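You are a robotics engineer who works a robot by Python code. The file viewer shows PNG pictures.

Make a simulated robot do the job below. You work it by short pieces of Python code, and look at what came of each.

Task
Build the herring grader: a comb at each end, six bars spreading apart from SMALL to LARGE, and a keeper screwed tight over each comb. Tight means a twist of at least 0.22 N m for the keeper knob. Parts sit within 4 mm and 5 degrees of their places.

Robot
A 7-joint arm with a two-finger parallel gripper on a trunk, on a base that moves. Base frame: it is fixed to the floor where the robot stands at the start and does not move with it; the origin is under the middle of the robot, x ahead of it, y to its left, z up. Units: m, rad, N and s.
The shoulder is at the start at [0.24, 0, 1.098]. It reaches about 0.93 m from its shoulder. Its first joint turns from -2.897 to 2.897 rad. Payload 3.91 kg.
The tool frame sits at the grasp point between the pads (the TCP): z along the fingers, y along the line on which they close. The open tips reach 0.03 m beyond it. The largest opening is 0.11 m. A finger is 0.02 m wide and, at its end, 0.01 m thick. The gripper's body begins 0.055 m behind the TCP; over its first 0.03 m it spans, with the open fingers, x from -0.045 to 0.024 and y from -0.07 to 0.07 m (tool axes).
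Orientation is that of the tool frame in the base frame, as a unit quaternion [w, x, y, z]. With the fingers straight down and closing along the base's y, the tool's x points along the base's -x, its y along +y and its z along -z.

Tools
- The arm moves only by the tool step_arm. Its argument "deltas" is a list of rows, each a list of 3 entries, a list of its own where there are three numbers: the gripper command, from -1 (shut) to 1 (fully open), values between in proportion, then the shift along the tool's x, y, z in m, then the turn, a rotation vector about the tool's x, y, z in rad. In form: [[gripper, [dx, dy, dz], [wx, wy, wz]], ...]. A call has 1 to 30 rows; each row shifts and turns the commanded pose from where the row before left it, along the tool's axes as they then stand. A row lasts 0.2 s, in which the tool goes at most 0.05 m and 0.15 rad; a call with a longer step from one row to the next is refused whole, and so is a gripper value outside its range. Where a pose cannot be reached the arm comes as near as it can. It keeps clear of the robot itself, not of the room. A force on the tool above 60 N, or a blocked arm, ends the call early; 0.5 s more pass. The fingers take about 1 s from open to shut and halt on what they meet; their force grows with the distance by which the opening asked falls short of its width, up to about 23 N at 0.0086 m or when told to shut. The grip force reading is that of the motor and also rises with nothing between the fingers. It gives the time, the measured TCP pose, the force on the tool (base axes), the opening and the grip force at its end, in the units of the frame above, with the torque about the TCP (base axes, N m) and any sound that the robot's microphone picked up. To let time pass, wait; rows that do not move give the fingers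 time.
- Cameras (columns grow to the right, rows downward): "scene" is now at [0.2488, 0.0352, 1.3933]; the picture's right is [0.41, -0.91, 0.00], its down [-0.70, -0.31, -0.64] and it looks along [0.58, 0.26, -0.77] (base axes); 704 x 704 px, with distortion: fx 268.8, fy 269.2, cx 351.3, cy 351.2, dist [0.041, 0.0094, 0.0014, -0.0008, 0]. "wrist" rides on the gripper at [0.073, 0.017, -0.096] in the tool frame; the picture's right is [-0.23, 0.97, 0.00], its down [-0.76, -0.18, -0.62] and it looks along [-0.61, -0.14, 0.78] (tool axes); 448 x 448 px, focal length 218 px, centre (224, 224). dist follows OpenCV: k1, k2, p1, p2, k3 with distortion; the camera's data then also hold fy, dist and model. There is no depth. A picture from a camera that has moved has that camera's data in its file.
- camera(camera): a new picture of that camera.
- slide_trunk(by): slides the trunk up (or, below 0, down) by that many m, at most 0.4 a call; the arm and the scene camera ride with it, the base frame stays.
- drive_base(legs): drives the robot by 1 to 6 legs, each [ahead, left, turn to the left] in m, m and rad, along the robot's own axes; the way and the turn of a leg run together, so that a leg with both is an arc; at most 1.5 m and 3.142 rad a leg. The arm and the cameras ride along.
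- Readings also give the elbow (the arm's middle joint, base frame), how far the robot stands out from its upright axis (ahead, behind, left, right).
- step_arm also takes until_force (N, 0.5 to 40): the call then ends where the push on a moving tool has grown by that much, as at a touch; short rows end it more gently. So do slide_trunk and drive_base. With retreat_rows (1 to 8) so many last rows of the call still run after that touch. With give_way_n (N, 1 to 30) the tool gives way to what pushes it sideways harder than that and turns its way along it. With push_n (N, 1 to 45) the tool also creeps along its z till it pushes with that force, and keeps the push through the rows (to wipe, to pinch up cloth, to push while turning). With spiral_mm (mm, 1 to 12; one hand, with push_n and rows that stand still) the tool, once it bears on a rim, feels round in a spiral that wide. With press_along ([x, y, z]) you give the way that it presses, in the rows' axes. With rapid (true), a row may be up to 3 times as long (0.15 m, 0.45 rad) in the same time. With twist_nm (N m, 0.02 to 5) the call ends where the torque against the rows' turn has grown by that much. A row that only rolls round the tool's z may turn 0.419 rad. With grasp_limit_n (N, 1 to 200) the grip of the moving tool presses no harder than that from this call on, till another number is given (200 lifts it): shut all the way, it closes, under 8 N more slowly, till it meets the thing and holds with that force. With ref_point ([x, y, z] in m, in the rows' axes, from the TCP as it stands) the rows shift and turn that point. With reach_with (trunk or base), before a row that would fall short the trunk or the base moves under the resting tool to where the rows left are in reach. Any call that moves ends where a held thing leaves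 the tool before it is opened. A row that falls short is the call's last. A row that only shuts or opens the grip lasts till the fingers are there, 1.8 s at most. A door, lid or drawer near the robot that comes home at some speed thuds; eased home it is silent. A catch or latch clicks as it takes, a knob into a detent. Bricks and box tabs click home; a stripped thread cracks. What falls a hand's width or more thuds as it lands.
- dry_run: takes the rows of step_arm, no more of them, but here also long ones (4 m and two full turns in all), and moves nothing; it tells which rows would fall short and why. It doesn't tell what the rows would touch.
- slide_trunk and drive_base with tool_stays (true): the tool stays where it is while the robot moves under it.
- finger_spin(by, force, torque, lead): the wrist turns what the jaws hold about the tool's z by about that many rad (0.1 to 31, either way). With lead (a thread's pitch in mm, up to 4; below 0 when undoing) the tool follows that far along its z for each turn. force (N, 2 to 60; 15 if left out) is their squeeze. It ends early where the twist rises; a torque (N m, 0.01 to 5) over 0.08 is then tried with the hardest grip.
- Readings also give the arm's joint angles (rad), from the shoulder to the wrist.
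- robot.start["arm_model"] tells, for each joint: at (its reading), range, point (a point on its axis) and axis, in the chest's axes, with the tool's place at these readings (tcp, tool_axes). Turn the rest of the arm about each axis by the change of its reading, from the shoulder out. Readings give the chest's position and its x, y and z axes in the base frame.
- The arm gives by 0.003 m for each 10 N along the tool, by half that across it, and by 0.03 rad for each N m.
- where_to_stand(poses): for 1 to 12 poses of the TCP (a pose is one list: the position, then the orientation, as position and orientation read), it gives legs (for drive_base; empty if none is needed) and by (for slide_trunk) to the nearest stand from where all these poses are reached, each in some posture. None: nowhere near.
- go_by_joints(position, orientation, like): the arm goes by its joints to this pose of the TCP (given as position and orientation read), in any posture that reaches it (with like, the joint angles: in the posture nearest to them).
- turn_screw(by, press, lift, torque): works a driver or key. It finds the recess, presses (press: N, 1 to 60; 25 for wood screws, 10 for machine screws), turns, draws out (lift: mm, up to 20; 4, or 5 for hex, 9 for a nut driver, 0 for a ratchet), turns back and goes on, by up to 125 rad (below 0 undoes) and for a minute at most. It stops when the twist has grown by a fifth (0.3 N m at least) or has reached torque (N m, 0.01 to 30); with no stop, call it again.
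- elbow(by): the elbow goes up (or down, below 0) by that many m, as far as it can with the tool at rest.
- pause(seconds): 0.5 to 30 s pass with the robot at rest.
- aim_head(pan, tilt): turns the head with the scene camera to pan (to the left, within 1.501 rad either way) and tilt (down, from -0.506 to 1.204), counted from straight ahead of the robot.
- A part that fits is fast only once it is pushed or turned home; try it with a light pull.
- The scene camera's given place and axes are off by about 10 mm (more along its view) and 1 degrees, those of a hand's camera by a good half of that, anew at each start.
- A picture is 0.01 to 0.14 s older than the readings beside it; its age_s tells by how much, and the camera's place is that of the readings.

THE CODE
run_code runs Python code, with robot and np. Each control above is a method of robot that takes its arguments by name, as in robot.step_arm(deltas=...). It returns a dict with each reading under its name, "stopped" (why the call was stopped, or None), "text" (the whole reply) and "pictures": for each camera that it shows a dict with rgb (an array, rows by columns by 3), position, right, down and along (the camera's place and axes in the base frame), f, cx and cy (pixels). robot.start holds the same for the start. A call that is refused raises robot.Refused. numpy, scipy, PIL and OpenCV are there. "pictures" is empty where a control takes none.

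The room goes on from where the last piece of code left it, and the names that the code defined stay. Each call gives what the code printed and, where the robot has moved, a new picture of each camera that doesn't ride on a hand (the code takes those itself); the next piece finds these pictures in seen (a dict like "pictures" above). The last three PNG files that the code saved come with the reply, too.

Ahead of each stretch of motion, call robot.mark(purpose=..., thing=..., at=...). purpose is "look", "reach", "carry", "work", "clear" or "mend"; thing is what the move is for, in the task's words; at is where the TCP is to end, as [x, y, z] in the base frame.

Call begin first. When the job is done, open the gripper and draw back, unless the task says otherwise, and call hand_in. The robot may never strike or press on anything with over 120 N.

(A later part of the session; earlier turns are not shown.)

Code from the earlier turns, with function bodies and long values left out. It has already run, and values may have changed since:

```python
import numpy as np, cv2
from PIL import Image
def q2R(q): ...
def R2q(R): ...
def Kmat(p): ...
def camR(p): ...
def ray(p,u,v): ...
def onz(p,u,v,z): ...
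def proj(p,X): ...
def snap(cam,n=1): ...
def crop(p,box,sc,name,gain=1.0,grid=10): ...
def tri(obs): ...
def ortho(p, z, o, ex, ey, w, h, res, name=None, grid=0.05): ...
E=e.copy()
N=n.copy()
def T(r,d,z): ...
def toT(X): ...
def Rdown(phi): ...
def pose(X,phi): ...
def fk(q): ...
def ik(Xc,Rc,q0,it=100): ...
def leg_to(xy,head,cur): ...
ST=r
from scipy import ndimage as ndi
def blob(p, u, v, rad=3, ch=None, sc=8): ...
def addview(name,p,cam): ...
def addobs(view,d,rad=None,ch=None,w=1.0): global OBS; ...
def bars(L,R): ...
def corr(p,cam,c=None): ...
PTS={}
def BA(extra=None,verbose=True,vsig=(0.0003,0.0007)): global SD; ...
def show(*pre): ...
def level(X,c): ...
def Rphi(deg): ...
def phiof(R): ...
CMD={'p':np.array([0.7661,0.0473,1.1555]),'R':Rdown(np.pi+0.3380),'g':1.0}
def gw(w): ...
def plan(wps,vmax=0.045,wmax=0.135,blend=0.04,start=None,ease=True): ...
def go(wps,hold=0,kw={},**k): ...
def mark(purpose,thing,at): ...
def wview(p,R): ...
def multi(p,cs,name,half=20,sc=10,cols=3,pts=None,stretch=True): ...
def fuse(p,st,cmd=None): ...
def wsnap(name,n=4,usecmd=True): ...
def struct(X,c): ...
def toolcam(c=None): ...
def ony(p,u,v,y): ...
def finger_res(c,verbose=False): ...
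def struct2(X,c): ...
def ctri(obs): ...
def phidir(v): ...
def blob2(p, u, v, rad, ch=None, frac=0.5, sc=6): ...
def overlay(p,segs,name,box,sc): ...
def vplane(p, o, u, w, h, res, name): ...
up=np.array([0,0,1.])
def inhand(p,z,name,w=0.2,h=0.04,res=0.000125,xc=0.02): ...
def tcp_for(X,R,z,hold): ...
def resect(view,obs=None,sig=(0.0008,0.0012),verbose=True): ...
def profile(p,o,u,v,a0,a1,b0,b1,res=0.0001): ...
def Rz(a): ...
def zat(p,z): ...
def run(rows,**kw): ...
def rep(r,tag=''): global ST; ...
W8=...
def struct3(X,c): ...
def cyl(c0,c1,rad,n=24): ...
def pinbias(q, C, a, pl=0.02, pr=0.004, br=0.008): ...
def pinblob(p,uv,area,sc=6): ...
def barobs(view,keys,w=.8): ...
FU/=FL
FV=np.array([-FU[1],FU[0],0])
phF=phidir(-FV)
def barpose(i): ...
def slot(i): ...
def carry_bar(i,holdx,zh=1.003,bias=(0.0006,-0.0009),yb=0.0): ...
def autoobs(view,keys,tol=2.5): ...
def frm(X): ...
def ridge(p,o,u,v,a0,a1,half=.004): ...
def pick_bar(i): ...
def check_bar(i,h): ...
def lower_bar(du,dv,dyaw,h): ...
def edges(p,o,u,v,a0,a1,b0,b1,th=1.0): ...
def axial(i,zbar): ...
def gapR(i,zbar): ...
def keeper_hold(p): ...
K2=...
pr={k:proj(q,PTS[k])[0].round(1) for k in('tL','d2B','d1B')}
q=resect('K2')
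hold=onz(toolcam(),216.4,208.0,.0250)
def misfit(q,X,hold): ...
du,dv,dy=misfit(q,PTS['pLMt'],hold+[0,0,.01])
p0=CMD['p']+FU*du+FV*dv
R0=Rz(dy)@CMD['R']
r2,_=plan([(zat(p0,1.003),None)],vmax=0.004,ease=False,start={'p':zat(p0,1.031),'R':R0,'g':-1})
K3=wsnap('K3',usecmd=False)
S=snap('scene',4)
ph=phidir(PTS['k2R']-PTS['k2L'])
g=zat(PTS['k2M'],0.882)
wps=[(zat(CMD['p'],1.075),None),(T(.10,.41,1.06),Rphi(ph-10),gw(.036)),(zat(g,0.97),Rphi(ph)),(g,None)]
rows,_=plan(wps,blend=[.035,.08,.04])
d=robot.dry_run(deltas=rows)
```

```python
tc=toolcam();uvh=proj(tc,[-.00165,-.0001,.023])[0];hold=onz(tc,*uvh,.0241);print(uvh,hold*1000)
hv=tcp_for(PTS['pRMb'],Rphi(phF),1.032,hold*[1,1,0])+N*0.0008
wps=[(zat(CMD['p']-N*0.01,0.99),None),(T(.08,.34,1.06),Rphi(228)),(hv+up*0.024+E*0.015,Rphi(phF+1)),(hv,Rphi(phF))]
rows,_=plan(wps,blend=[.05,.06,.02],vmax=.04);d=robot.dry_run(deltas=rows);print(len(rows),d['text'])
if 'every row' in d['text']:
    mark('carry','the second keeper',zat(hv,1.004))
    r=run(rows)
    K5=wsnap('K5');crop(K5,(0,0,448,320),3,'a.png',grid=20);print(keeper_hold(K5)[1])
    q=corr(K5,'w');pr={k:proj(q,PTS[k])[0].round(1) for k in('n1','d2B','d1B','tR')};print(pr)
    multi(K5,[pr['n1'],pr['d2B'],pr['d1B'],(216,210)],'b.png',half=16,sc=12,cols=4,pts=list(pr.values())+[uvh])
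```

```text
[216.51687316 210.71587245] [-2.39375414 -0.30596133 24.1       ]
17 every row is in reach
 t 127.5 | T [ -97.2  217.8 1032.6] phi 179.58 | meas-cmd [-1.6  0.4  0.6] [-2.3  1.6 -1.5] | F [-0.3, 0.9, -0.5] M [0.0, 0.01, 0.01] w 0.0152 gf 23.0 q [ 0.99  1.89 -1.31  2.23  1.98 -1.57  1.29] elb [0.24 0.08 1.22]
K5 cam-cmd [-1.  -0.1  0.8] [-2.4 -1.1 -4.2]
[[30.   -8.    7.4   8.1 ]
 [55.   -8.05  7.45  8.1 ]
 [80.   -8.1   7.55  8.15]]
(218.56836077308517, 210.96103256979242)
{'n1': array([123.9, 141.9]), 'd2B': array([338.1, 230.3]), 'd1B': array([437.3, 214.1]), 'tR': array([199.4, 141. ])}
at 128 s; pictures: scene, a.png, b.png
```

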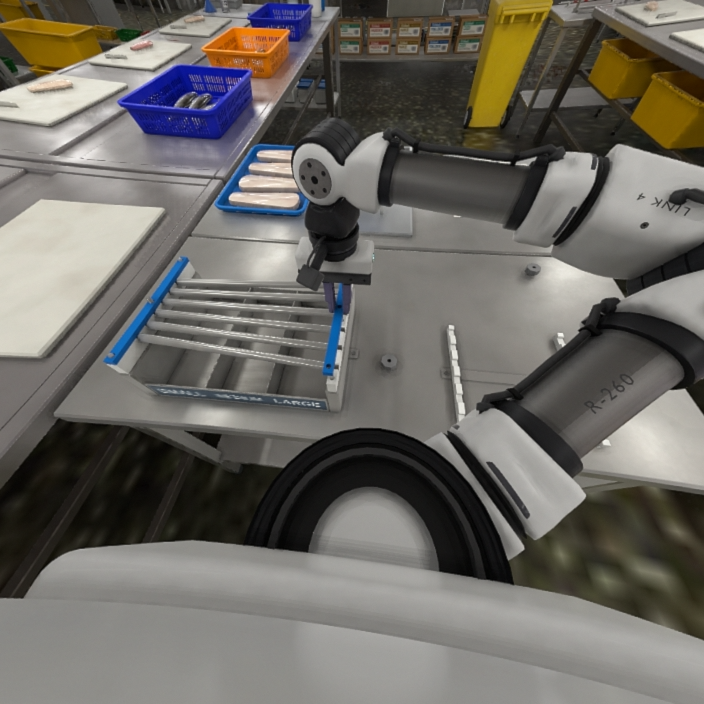

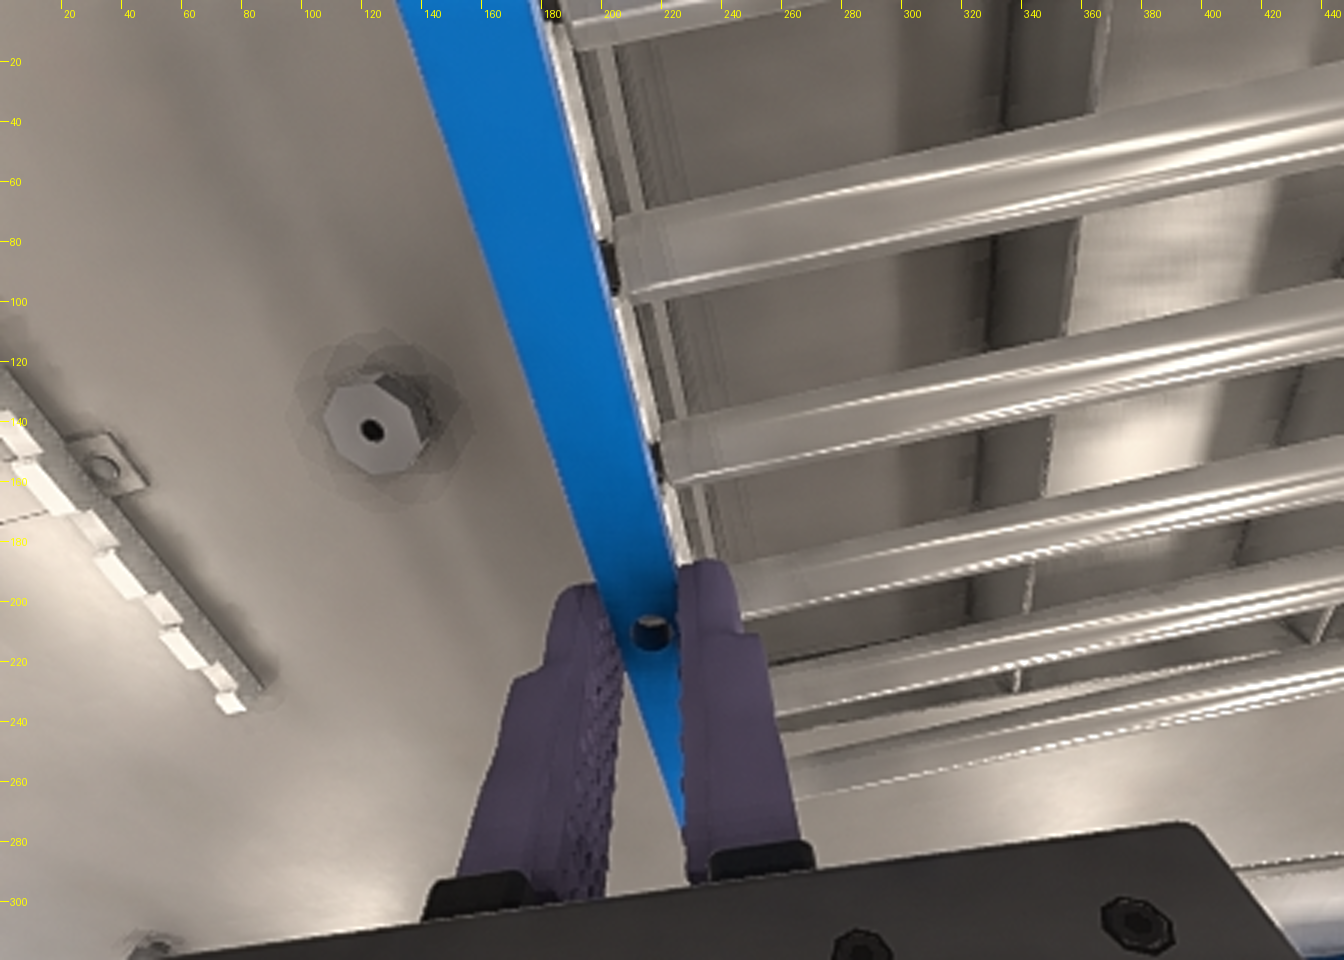

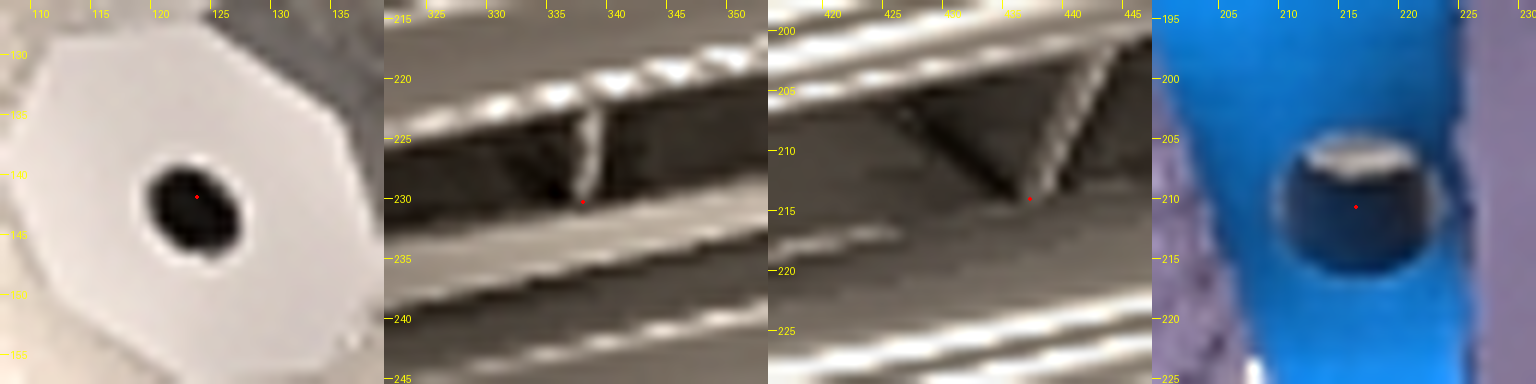

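```python
addobs('K5',{'n1':(123.6,143)},4.8);addobs('K5',{'d2B':(338.0,230.8),'d1B':(437.3,214.7)},w=.5)
q=resect('K5')
for nm,qq in(('K5',q),('W12',resect('W12',verbose=False)),('W11',resect('W11',verbose=False))):
    print(nm,[edges(qq,zat(PTS['pRMb'],.940),FV,-FU,a0,a1,.006,.02,1.0) for a0,a1 in((-.090,-.078),(-.048,-.035))])
du,dv,dy=misfit(q,PTS['pRMt'],hold+[0,0,.01]);print(du*1000,dv*1000,dy*1000,'bottom z',(q['tcp']+q['Rt']@(hold+[0,0,.01]))[2])
if max(abs(du),abs(dv))<.003:
    p0=CMD['p']+FU*du+FV*dv;R0=Rz(dy)@CMD['R']
    rows,_=plan([(zat(p0,1.030),R0)],vmax=0.005,ease=False)
    r2,_=plan([(zat(p0,1.001),None)],vmax=0.004,ease=False,start={'p':zat(p0,1.030),'R':R0,'g':-1})
    r=run(rows+r2,until_force=5)
    K6=wsnap('K6',usecmd=False);crop(K6,(0,0,448,320),2,'a.png',grid=20);keeper_hold(K6)
    S=snap('scene',4);crop(S,(270,240,430,420),6,'c.png')
```

```text
K5 resect [ 0.2 -0.9 -0.   0.5 -0.1  0.8] {'n1': [0.1, -0.2], 'd2B': [-0.0, 0.2], 'd1B': [-0.1, 0.1]}
K5 [[(7.6, -9.2), (9.0, 2.6), (12.4, 2.6), (15.6, -4.7)], [(7.6, -9.1), (8.9, 2.3), (12.3, 3.3), (15.5, -4.2)]]
W12 [[(7.8, -12.1), (9.1, 3.7), (12.6, 2.5), (15.7, -6.0), (16.7, 1.1), (17.8, 1.3)], [(7.8, -11.7), (8.9, 4.1), (9.9, -1.5), (12.5, 3.0), (15.6, -5.6)]]
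W11 [[(8.8, 1.5), (9.9, -1.1), (12.5, 1.5), (15.0, -5.6), (16.9, 1.1)], [(8.7, 2.2), (9.8, -2.0), (12.5, 2.2), (15.0, -5.4)]]
1.2136025510570954 -0.0707186680251648 3.5320860137633066 bottom z 0.9977731128979859
 t 130.1 | T [ -95.6  216.7 1002.6] phi 179.80 | meas-cmd [-1.2 -0.7 -0. ] [ 0.3 -2.  -1. ] | F [-0.3, 1.2, 1.0] M [0.02, -0.02, -0.04] w 0.0152 gf 22.5 q [ 0.99  1.86 -1.38  2.26  1.91 -1.54  1.3 ] elb [0.24 0.09 1.21]
    ["stopped in row 9: the force on the tool changed by as much as was asked; the commanded pose now lies on the row's line, as far along as the tool got"]
K6 cam-cmd [-0.8  1.7 -2.2] [ 0.6  0.6 -3.1]
[[30.   -7.9   7.55  8.15]
 [55.   -7.95  7.6   8.2 ]
 [80.   -7.95  7.7   8.2 ]]
at 130 s; pictures: scene, a.png, c.png
```

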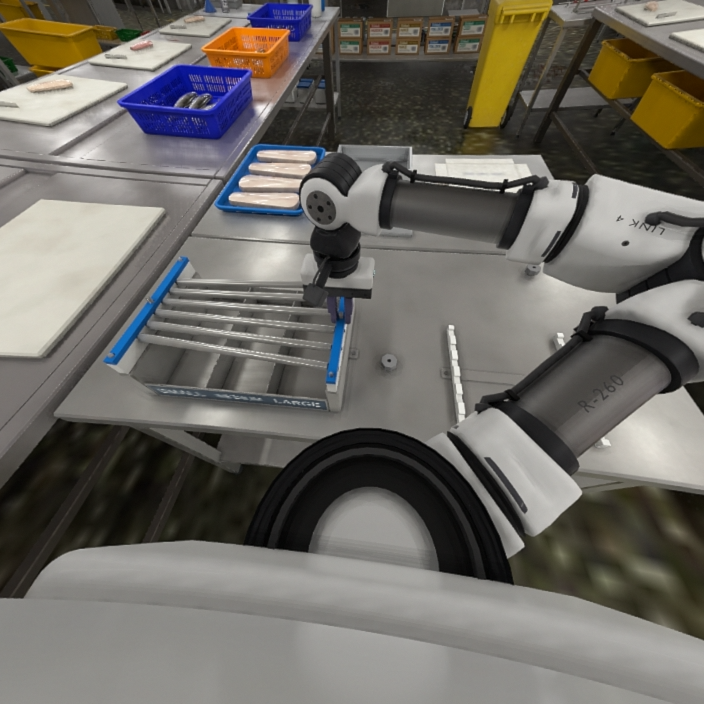

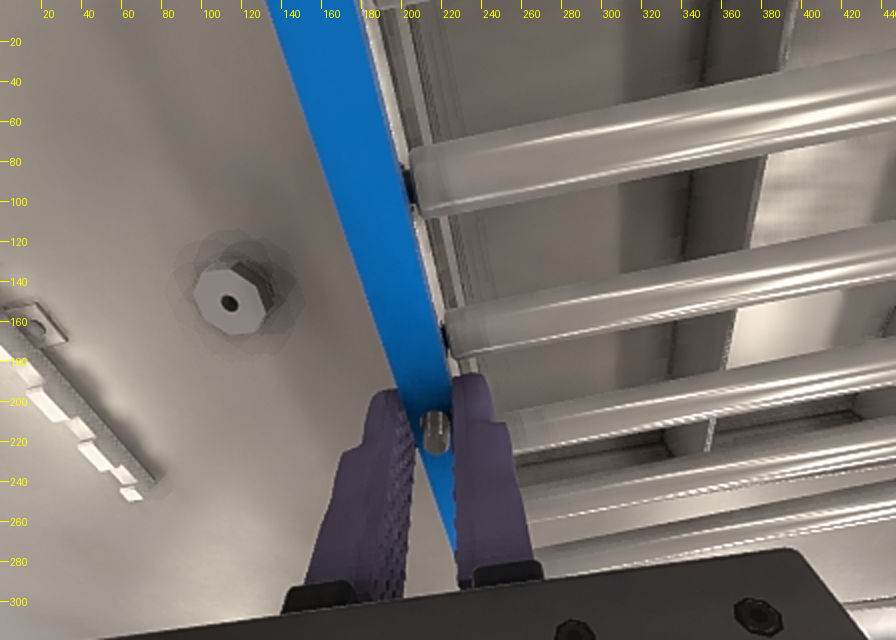

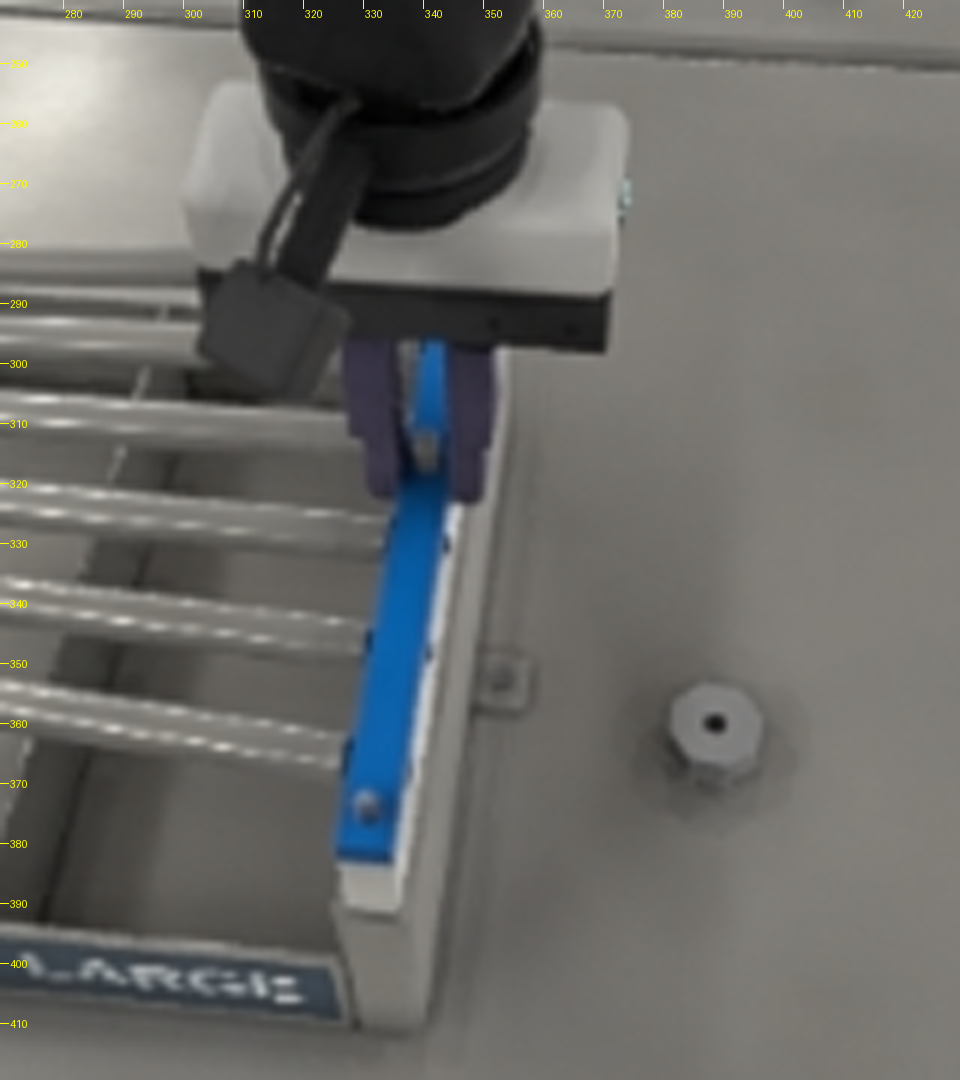

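```python
q12=resect('W12',verbose=False);q8=resect('W8',verbose=False);q2=resect('W2',verbose=False);q1=resect('W1',verbose=False);qS=resect('S1',verbose=False)
ims=[ortho(qq,PTS['n1'][2],PTS['n1'],E,N,.06,.06,.00015) for qq in(q2,q12,q8)]+[ortho(qq,PTS['n2'][2],PTS['n2'],E,N,.06,.06,.00015) for qq in(q1,qS,resect('S0',verbose=False))]
ims=[np.clip((i.astype(float)-np.percentile(i,1))/(np.percentile(i,99.5)-np.percentile(i,1))*255,0,255).astype(np.uint8) for i in ims]
Image.fromarray(np.vstack([np.hstack(ims[:3]),np.hstack(ims[3:])])).save('a.png')
multi(W8,[(383,215)],'b.png',half=28,sc=14,cols=1)
vd=PTS['n1']-q8['position'];vd[2]=0;vd/=np.linalg.norm(vd);vplane(q8,PTS['n1'],np.array([vd[1],-vd[0],0]),.07,.1,.00012,'c.png')
print(toT(q8['position']),toT(PTS['n1']))
```

```text
[0.22497008 0.38273508 1.10177803] [0.00937204 0.1957395  0.87153205]
at 130 s; pictures: a.png, b.png, c.png
```

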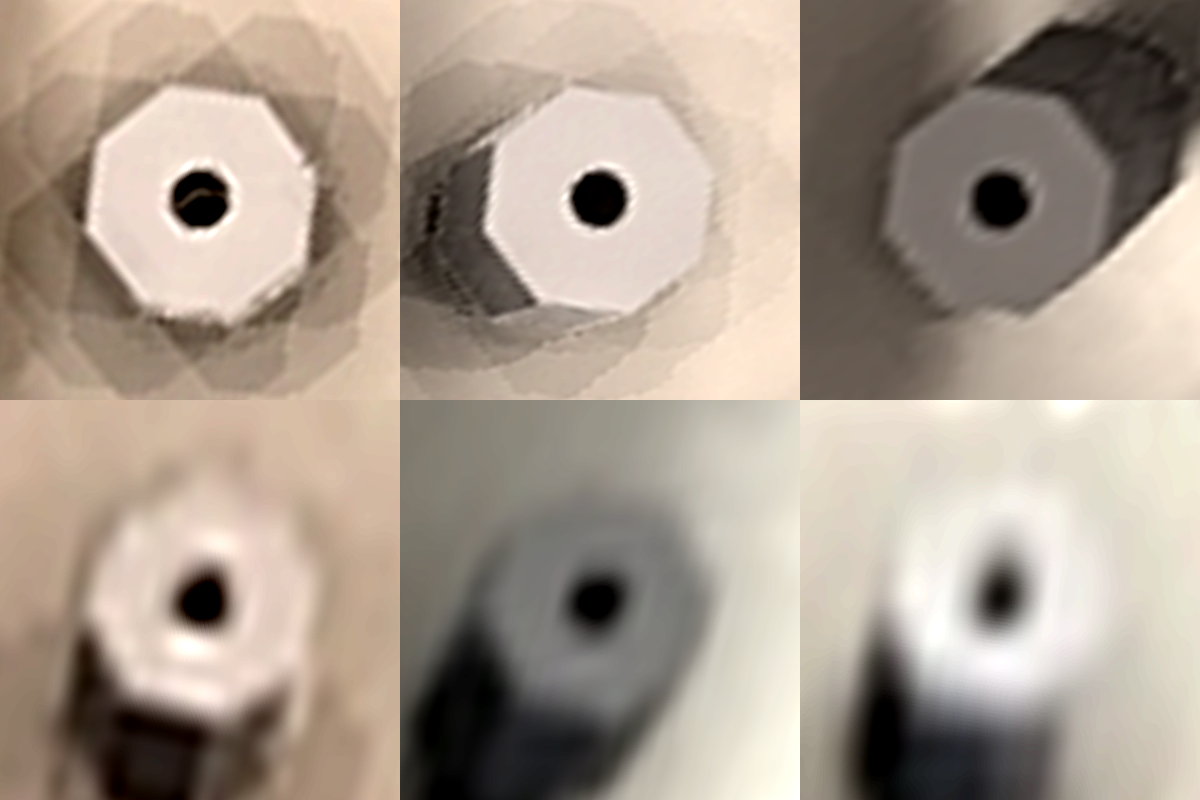

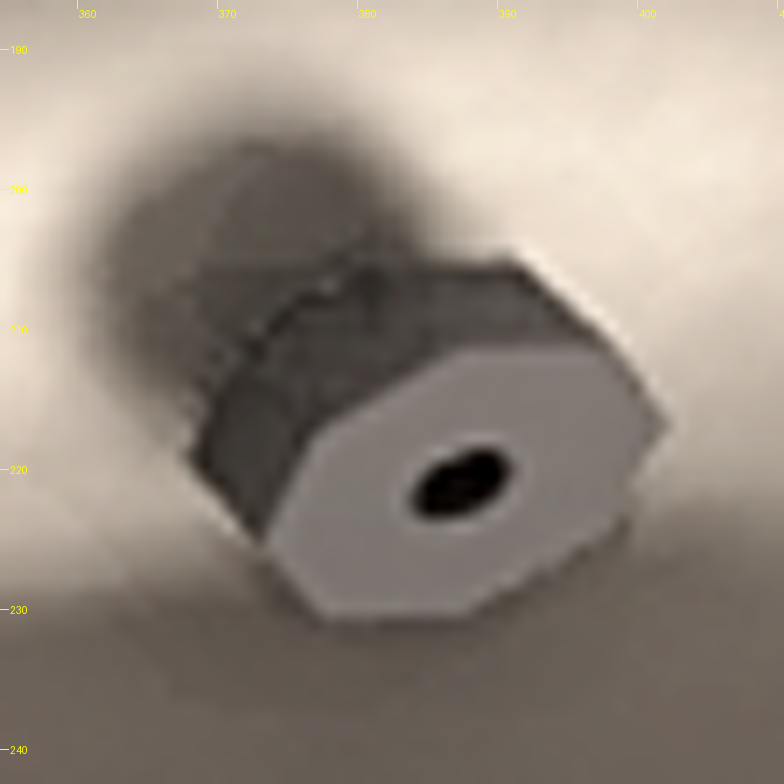

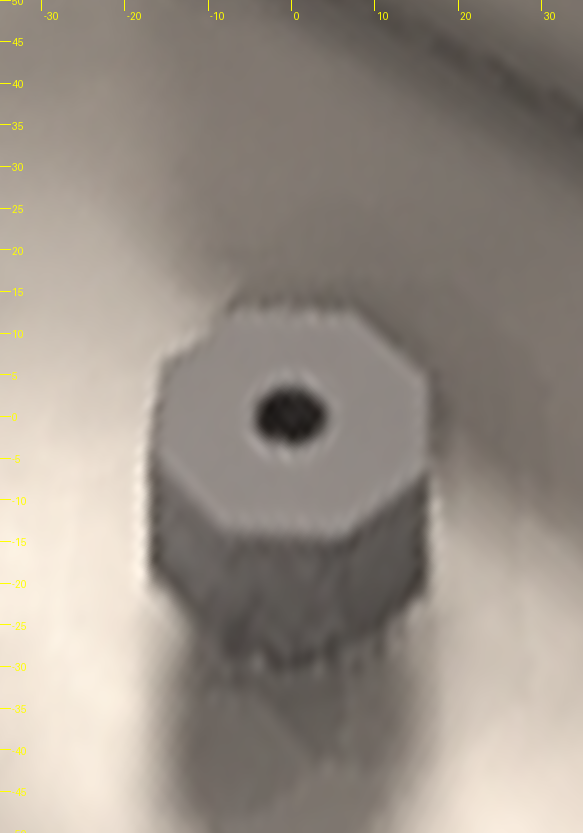

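```python
print([l for l in ST['text'].split('\n') if 'allow' in l])
CMD['p']=CMD['p']-E*0.0008+N*0.0003-up*0.0008
mark('clear','the second keeper',zat(CMD['p'],1.05))
run([[gw(.03),[0,0,0],[0,0,0]]])
g=zat(PTS['n1'],0.885)
wps=[(zat(CMD['p'],1.055),Rphi(186)),(zat(g,1.045),Rphi(245),gw(.05)),(zat(g,0.96),Rphi(263.2)),(g,None)]
rows,_=plan(wps,blend=[.02,.05,.03]);d=robot.dry_run(deltas=rows);print(len(rows),d['text'])
if 'every row' in d['text']:
    mark('reach','the first keeper knob',g)
    r=run(rows)
    if not r['stopped']:
        r=run([[-1,[0,0,0],[0,0,0]]])
        N1=wsnap('N1');crop(N1,(0,0,448,320),2,'a.png',grid=20);inhand(N1,0.0135,'b.png',w=.07,h=.05,res=.00007,xc=.0)
        print(N1['Rt'].T@(PTS['n1']-N1['tcp'])*1000)
```

```text
["joints allow a turn about the tool's z of: [1.745, -4.363]"]
 t 130.9 | T [ -94.   216.9 1003.4] phi 179.80 | meas-cmd [ 1.2 -0.8  1.6] [ 0.3 -2.  -1. ] | F [0.2, 0.3, 0.5] M [0.02, -0.03, -0.02] w 0.03 gf 0.1 q [ 0.99  1.86 -1.38  2.26  1.91 -1.54  1.3 ] elb [0.24 0.09 1.21]
    ['mean force: [-0.17, 0.6, 0.16]']
15 every row is in reach
 t 134.8 | T [  9.9 192.5 885.6] phi 263.24 | meas-cmd [ 0.5 -3.3  0.6] [ 4.4 -0.9  0.7] | F [0.3, -0.1, -1.0] M [0.03, -0.03, 0.03] w 0.0554 gf 0.1 q [ 1.32  1.52 -1.58  2.4   1.53 -1.6  -0.37] elb [ 0.31 -0.01  1.08]
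 t 135.5 | T [  9.9 192.6 885.9] phi 263.24 | meas-cmd [ 0.6 -3.2  0.9] [ 4.4 -0.9  0.7] | F [-0.1, 0.4, 0.1] M [0.02, -0.01, -0.01] w 0.0326 gf 23.3 q [ 1.31  1.52 -1.58  2.4   1.53 -1.6  -0.37] elb [ 0.31 -0.01  1.08]
    ['mean force: [-0.29, 0.13, -0.11]']
N1 cam-cmd [ 0.9 -1.4 -0.9] [ 5.4 -0.5 -0.5]
[-0.64855922 -1.4995933  13.47995314]
at 136 s; pictures: scene, a.png, b.png
```

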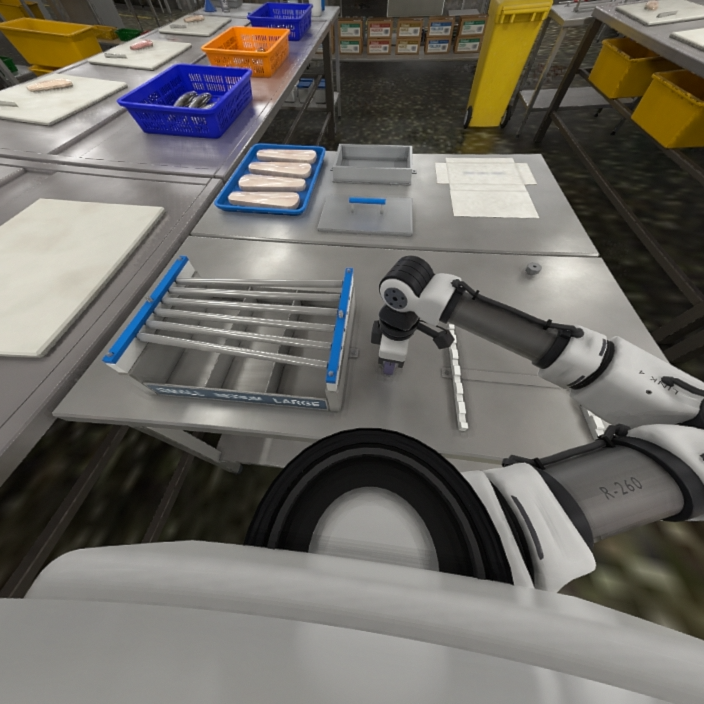

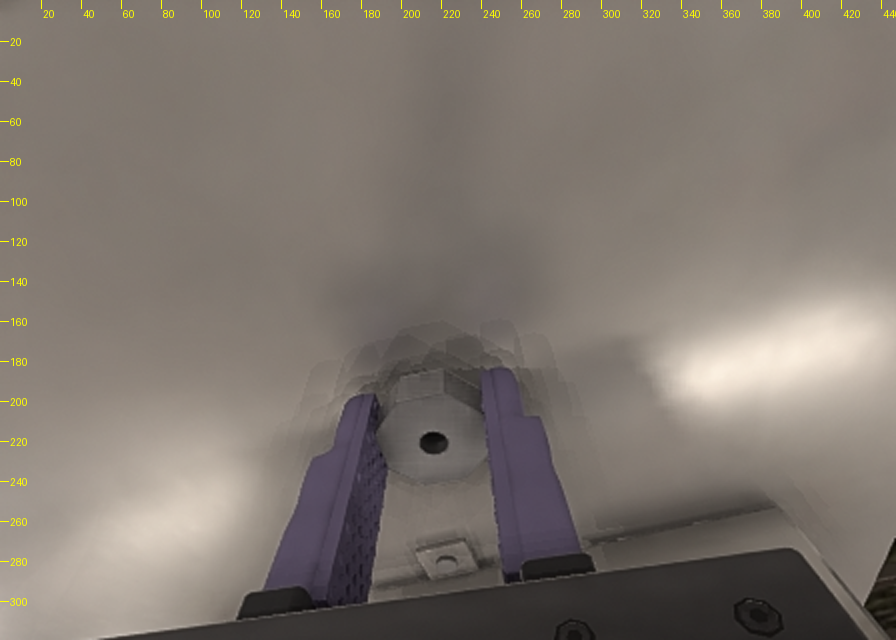

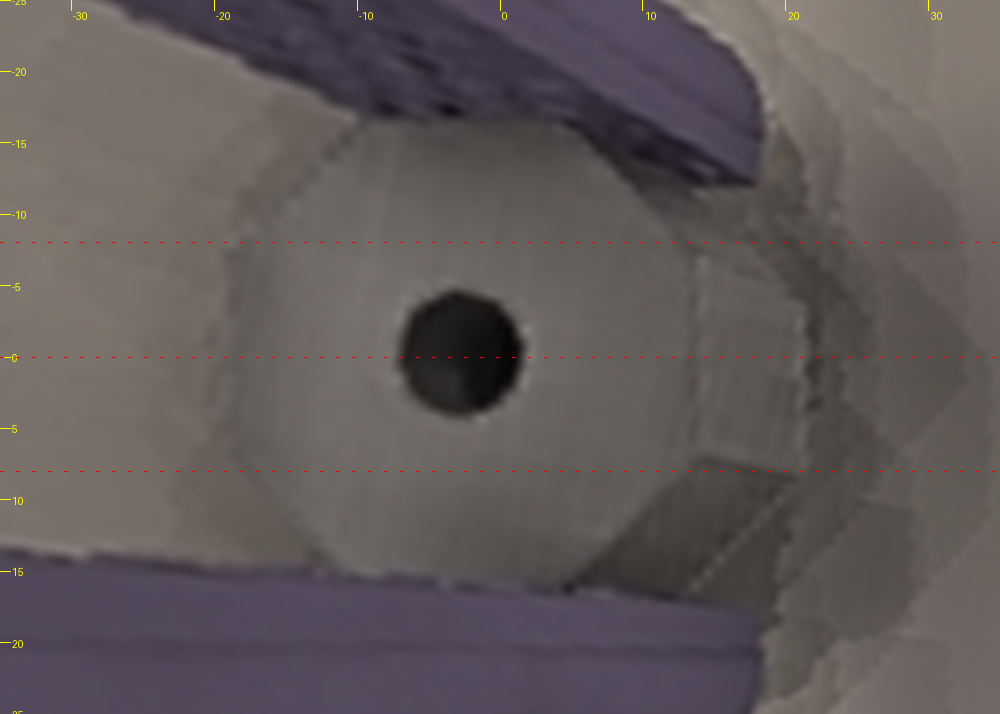

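```python
tc=toolcam();uvh=blob(N1,216,220.5,8);print(uvh,[(onz(tc,*uvh,z)*1000).round(2) for z in(.0125,.0135)])
hold=onz(tc,*uvh,.0127)
hv=tcp_for(PTS['pLMb'],Rphi(270),1.036,hold*[1,1,0])+N*0.001
wps=[(zat(CMD['p'],1.075),None),(hv+up*0.03+E*0.01,Rphi(270)),(hv,None)]
rows,_=plan(wps,blend=[.05,.03]);d=robot.dry_run(deltas=rows);print(len(rows),d['text'])
if 'every row' in d['text']:
    mark('carry','the first keeper knob',zat(hv,1.026))
    r=run(rows);print([l for l in ST['text'].split('\n') if 'allow' in l])
    N2=wsnap('N2');crop(N2,(0,0,448,320),3,'a.png',grid=20)
    q=corr(N2,'w');pr={k:proj(q,PTS[k])[0].round(1) for k in('pLFt','pLBt','pLMt')};print(pr,blob(N2,216,220.5,8))
    multi(N2,[pr['pLFt'],pr['pLBt'],pr['pLMt']],'b.png',half=20,sc=12,cols=3,pts=list(pr.values())+[uvh])
```

```text
(216.38522906533456, 221.00865157092153) [array([-1.85e+00, -1.00e-02,  1.25e+01]), array([-2.6 , -0.21, 13.5 ])]
17 every row is in reach
 t 139.4 | T [-473.4  221.1 1037.3] phi 269.86 | meas-cmd [-0.2 -1.2  1.3] [-4.4  0.7 -2.4] | F [0.1, 0.3, -0.4] M [-0.04, -0.01, -0.04] w 0.0326 gf 23.1 q [-0.16  1.87 -1.54  1.44  1.86 -1.64  0.05] elb [-0.11  0.2   1.21]
["joints allow a turn about the tool's z of: [2.967, -2.967]"]
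N2 cam-cmd [-1.1 -1.2  0.2] [-4.1  0.7 -4.6]
{'pLFt': array([403.7, 150.8]), 'pLBt': array([ 65.4, 218.5]), 'pLMt': array([217.2, 192.6])} (216.3852487018311, 220.91642183656737)
at 139 s; pictures: scene, a.png, b.png
```

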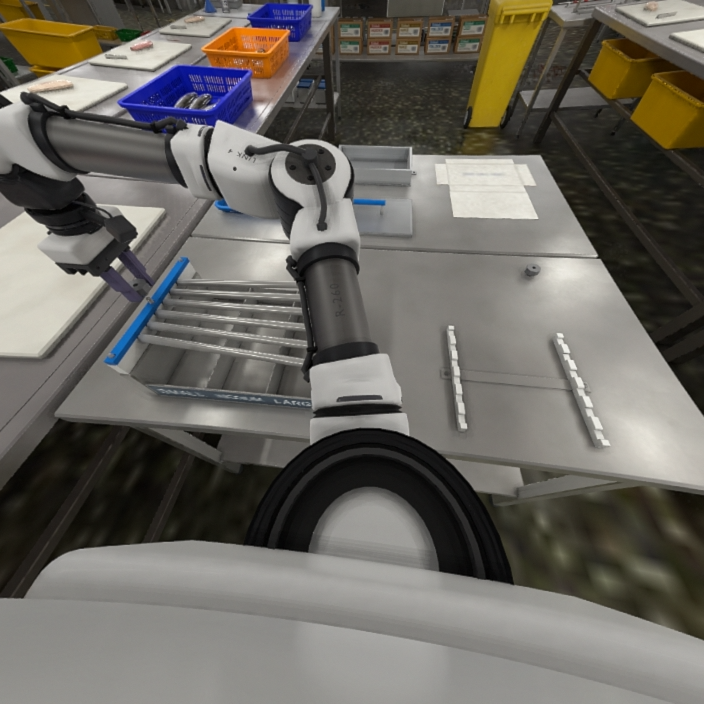

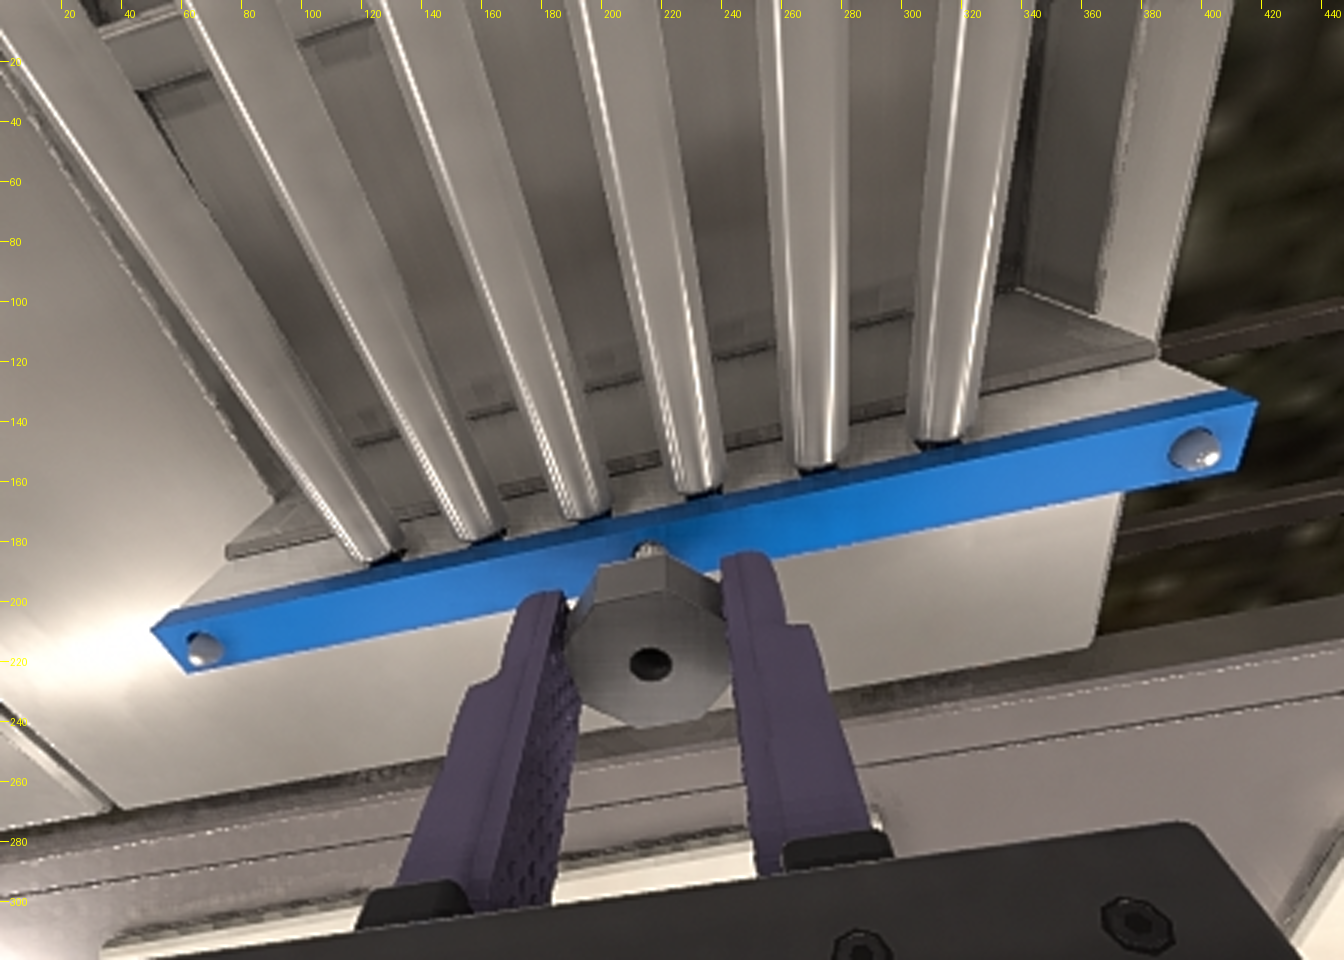

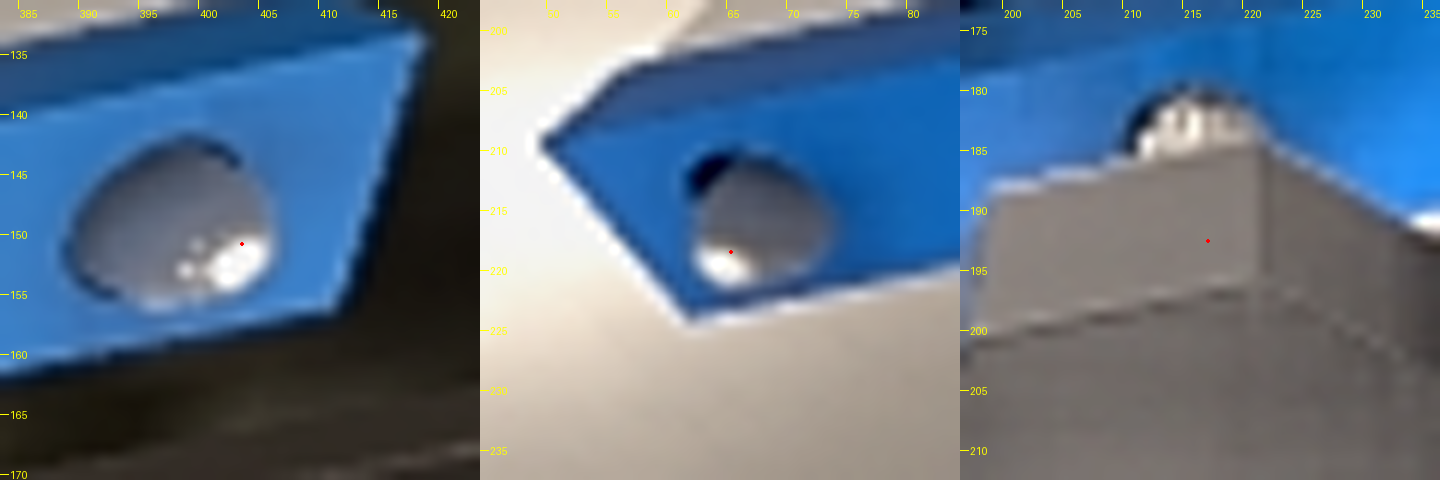

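```python
def onplane_tool(q,uv,zw):
    X=onz(q,*uv,zw);return X
def tipfix(view,uvF,uvB,side):
    addobs(view,{'p%sFt'%side:uvF,'p%sBt'%side:uvB},w=.5);return resect(view)
q=corr(N2,'w');q['Rt']=N2['Rt'];q['tcp']=N2['tcp']
cs=[onz(q,*uv,0.9795) for uv in((419,133.5),(411.5,156.5),(49.5,209.5),(62,224.3))]
print([frm(c).round(1) for c in cs],frm(np.mean(cs,0)).round(1),frm(PTS['pLMt']).round(1))
print('tips',[frm(onz(q,*uv,0.9839)).round(1) for uv in((402.5,152.2),(64.7,219.5))])
ortho(q,0.9795,PTS['pLMb'],FV,-FU,0.3,0.03,0.0002,'a.png',grid=0.005)
ortho(q,0.9795,PTS['pLMb'],FV,-FU,0.04,0.03,0.00004,'b.png',grid=0.002)
hp=q['tcp']+q['Rt']@(hold+[0,0,.0235]);print('knob bottom',frm(hp).round(1),q['Rt'][:,2])
```

```text
[array([-182.1, -138. ,  979.5]), array([-198. , -138. ,  979.5]), array([-181.5,  139.4,  979.5]), array([-197.2,  139.8,  979.5])] [-1.897e+02  8.000e-01  9.795e+02] [-1.900e+02  1.000e-01  9.907e+02]
tips [array([-190.9, -127.6,  983.9]), array([-190.8,  129.5,  983.9])]
knob bottom [-1.9020e+02  1.0000e-01  1.0003e+03] [-6.90265670e-04 -4.26323911e-03 -9.99990674e-01]
at 139 s; pictures: a.png, b.png
```

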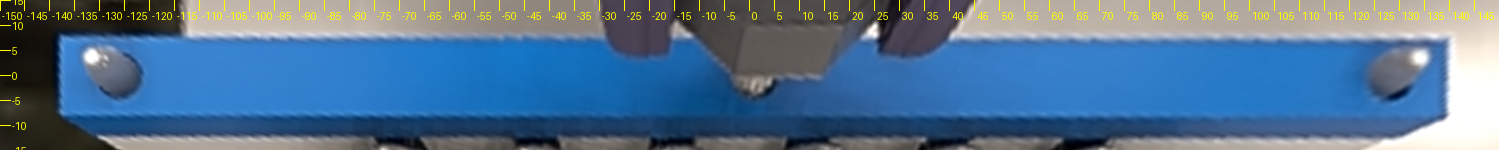

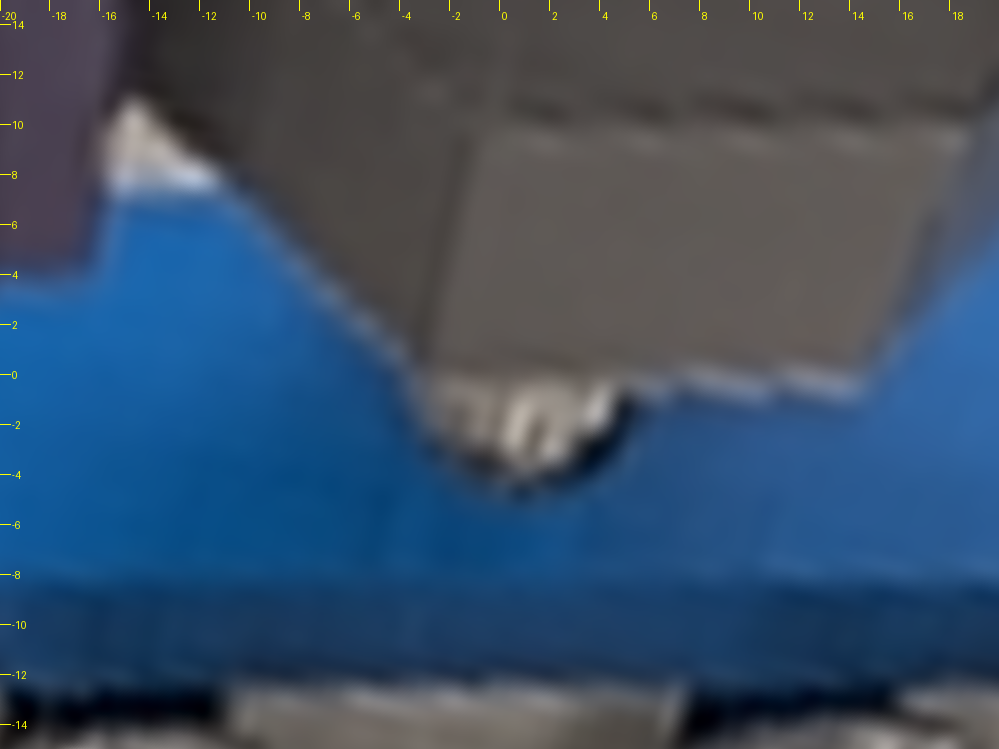

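```python
p0=CMD['p']+FV*0.0005-FU*0.0001
rows,_=plan([(zat(p0,1.032),None),(zat(p0,1.012),None)],vmax=0.003,blend=0.001,ease=False)
r=run(rows,until_force=5)
N3=wsnap('N3',usecmd=False);crop(N3,(120,130,320,270),6,'a.png',grid=10);print(blob(N3,216,220.5,8),toT(N3['tcp'])*1000)
S=snap('scene',6);crop(S,(110,260,190,330),12,'c.png')
```

```text
t 141.2 | T [-470.8  222.9 1028.2] phi 269.86 | meas-cmd [ 2.4  0.1 -0. ] [-4.4  0.7 -2.4] | F [0.2, 0.0, 1.0] M [-0.01, 0.0, 0.02] w 0.0326 gf 23.1 q [-0.15  1.85 -1.54  1.46  1.84 -1.63  0.05] elb [-0.11  0.21  1.2 ]
    ["stopped in row 7: the force on the tool changed by as much as was asked; the commanded pose now lies on the row's line, as far along as the tool got"]
N3 cam-cmd [ 1.5 -0.8 -2.1] [-4.4  0.9 -3.4]
(216.39005025297416, 220.9190226309312) [-471.32126185  222.40021269 1027.14151625]
at 141 s; pictures: scene, a.png, c.png
```

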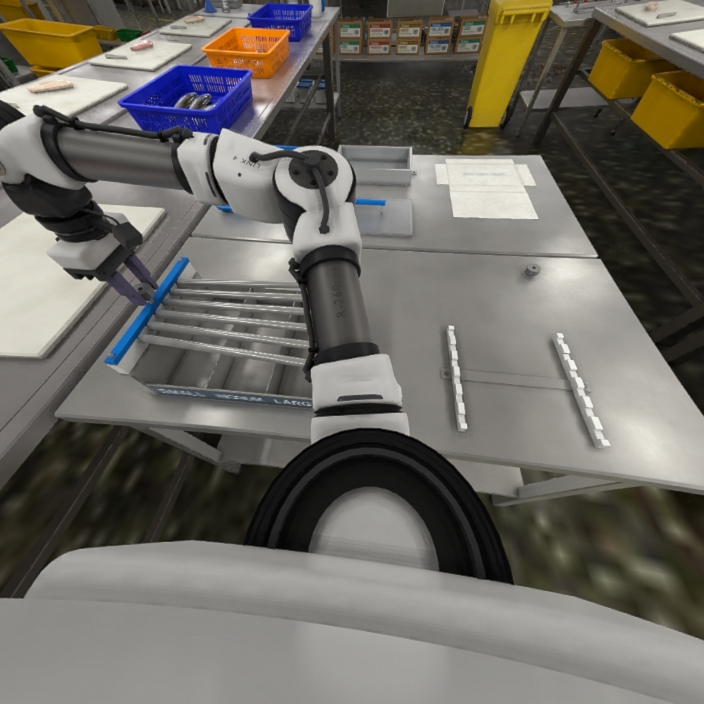

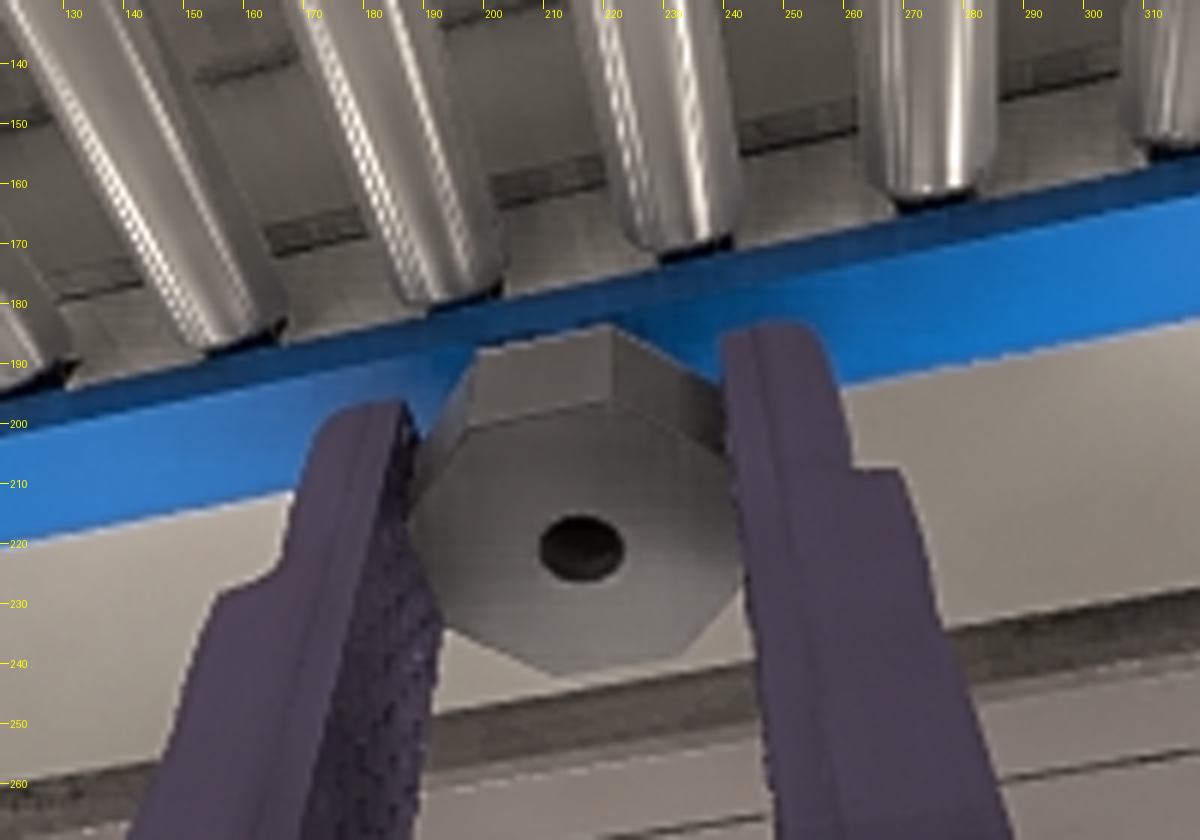

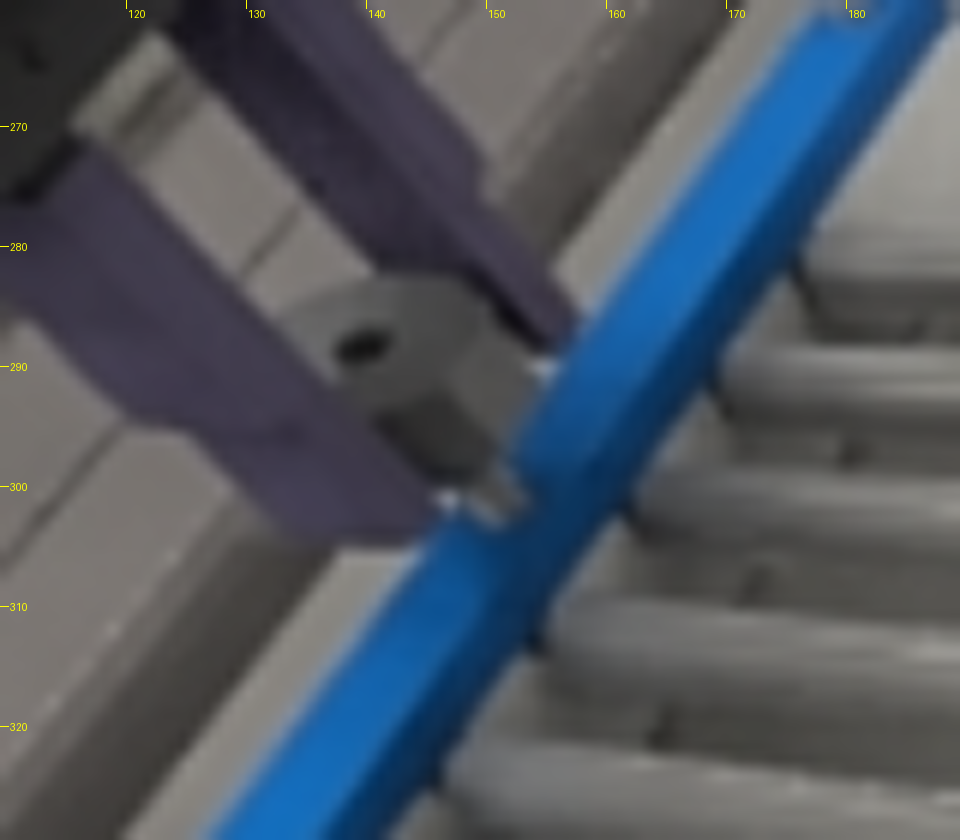

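```python
def keeper_in_tool(p,side,z0=None,verbose=True):
    # centre of the seated keeper's top face in the tool frame, from its ends and its long edges
    q=corr(p,'w');Rt=p['Rt'];o=PTS['p%sMb'%side]
    a=p['rgb'].astype(float);bl=dict(q);bl['rgb']=np.repeat(np.clip(a[...,2]-a[...,0],-30,255)[...,None],3,2)
    z=0.9795
    for it in range(3):
        ends=[]
        for sg in(-1,1):
            b,pr=profile(bl,zat(o,z),FU,FV*sg,-.006,-.001,.134,.150,0.00005) if side=='L' else profile(bl,zat(o,z),FU,FV*sg,-.003,.003,.134,.150,0.00005)
            gr=np.gradient(ndi.gaussian_filter1d(pr,6));ends.append(b[np.argmin(gr)])
        L=sum(ends);z=q['position'][2]-(q['position'][2]-z)*KL/L
    vc=(ends[1]-ends[0])/2;us=[]
    for a0 in(-.11,-.07,.05,.09):
        b,pr=profile(bl,zat(o,z),FV,FU,a0,a0+.02,-.014,.016,0.00005);gr=np.gradient(ndi.gaussian_filter1d(pr,6))
        us.append((b[np.argmax(gr)],b[np.argmin(np.where(b<.0105,gr,0))]))
    us=np.array(us);X=zat(o,z)+FV*vc+FU*us.mean()
    if verbose:print('z',round(z,4),'ends',np.round(np.array(ends)*1000,2),'edges',(us*1000).round(1).tolist())
    return Rt.T@(X-p['tcp']),Rt.T@up
KL=0.280
for p in(N2,N3):
    X,a=keeper_in_tool(p,'L');print('keeper centre in tool',(X*1000).round(2),'stud tip',((X+a*.0115)*1000).round(2),'knob',(hold*1000).round(2))
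```

```text
z 0.9784 ends [139.15 140.85] edges [[-8.1, 7.7], [-8.0, 7.8], [-7.8, 8.0], [-7.8, 8.0]]
keeper centre in tool [-1.76 -0.86 58.17] stud tip [-1.71 -0.84 46.67] knob [-2.   -0.05 12.7 ]
z 0.9789 ends [138.3  141.65] edges [[-7.1, 8.8], [-7.1, 8.8], [-6.9, 8.9], [-6.9, 8.8]]
keeper centre in tool [-3.1  -0.68 48.28] stud tip [-3.05 -0.66 36.78] knob [-2.   -0.05 12.7 ]
at 141 s; pictures: none, as the robot has not moved
```

```python
mark('work','the first keeper knob',zat(CMD['p'],1.015))
rows=[[-1,[-0.0011,-0.0006,-0.0003],[0,0,0]]]+[[-1,[0,0,0.002],[0,0,0]]]*5
r=run(rows,until_force=6)
N4=wsnap('N4',usecmd=False);print(blob(N4,216,220.5,8),toT(N4['tcp'])*1000)
X,a=keeper_in_tool(N4,'L');print('keeper centre in tool',(X*1000).round(2),'stud tip',((X+a*.0115)*1000).round(2),'knob',(hold*1000).round(2))
```

```text
t 142.7 | T [-475.1  221.4 1020. ] phi 269.96 | meas-cmd [-0.7 -2.   1.5] [ 0.7  4.4 -0.8] | F [-3.1, 1.4, 4.9] M [-0.16, 0.13, -0.02] w 0.0326 gf 22.8 q [-0.15  1.83 -1.54  1.46  1.83 -1.62  0.05] elb [-0.11  0.21  1.2 ]
N4 cam-cmd [-0.6 -1.3  1.6] [-0.6  5.8 -1.1]
(216.52488968560397, 220.84478419746276) [-475.02788803  221.72714561 1020.04810779]
z 0.9791 ends [139.1 140.9] edges [[-9.4, 10.5], [-9.3, 6.5], [-9.3, 10.5], [-9.2, 10.5]]
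keeper centre in tool [ 4.00e-02 -6.90e-01  4.09e+01] stud tip [ 2.00e-02 -6.30e-01  2.94e+01] knob [-2.   -0.05 12.7 ]
at 143 s; pictures: scene
```

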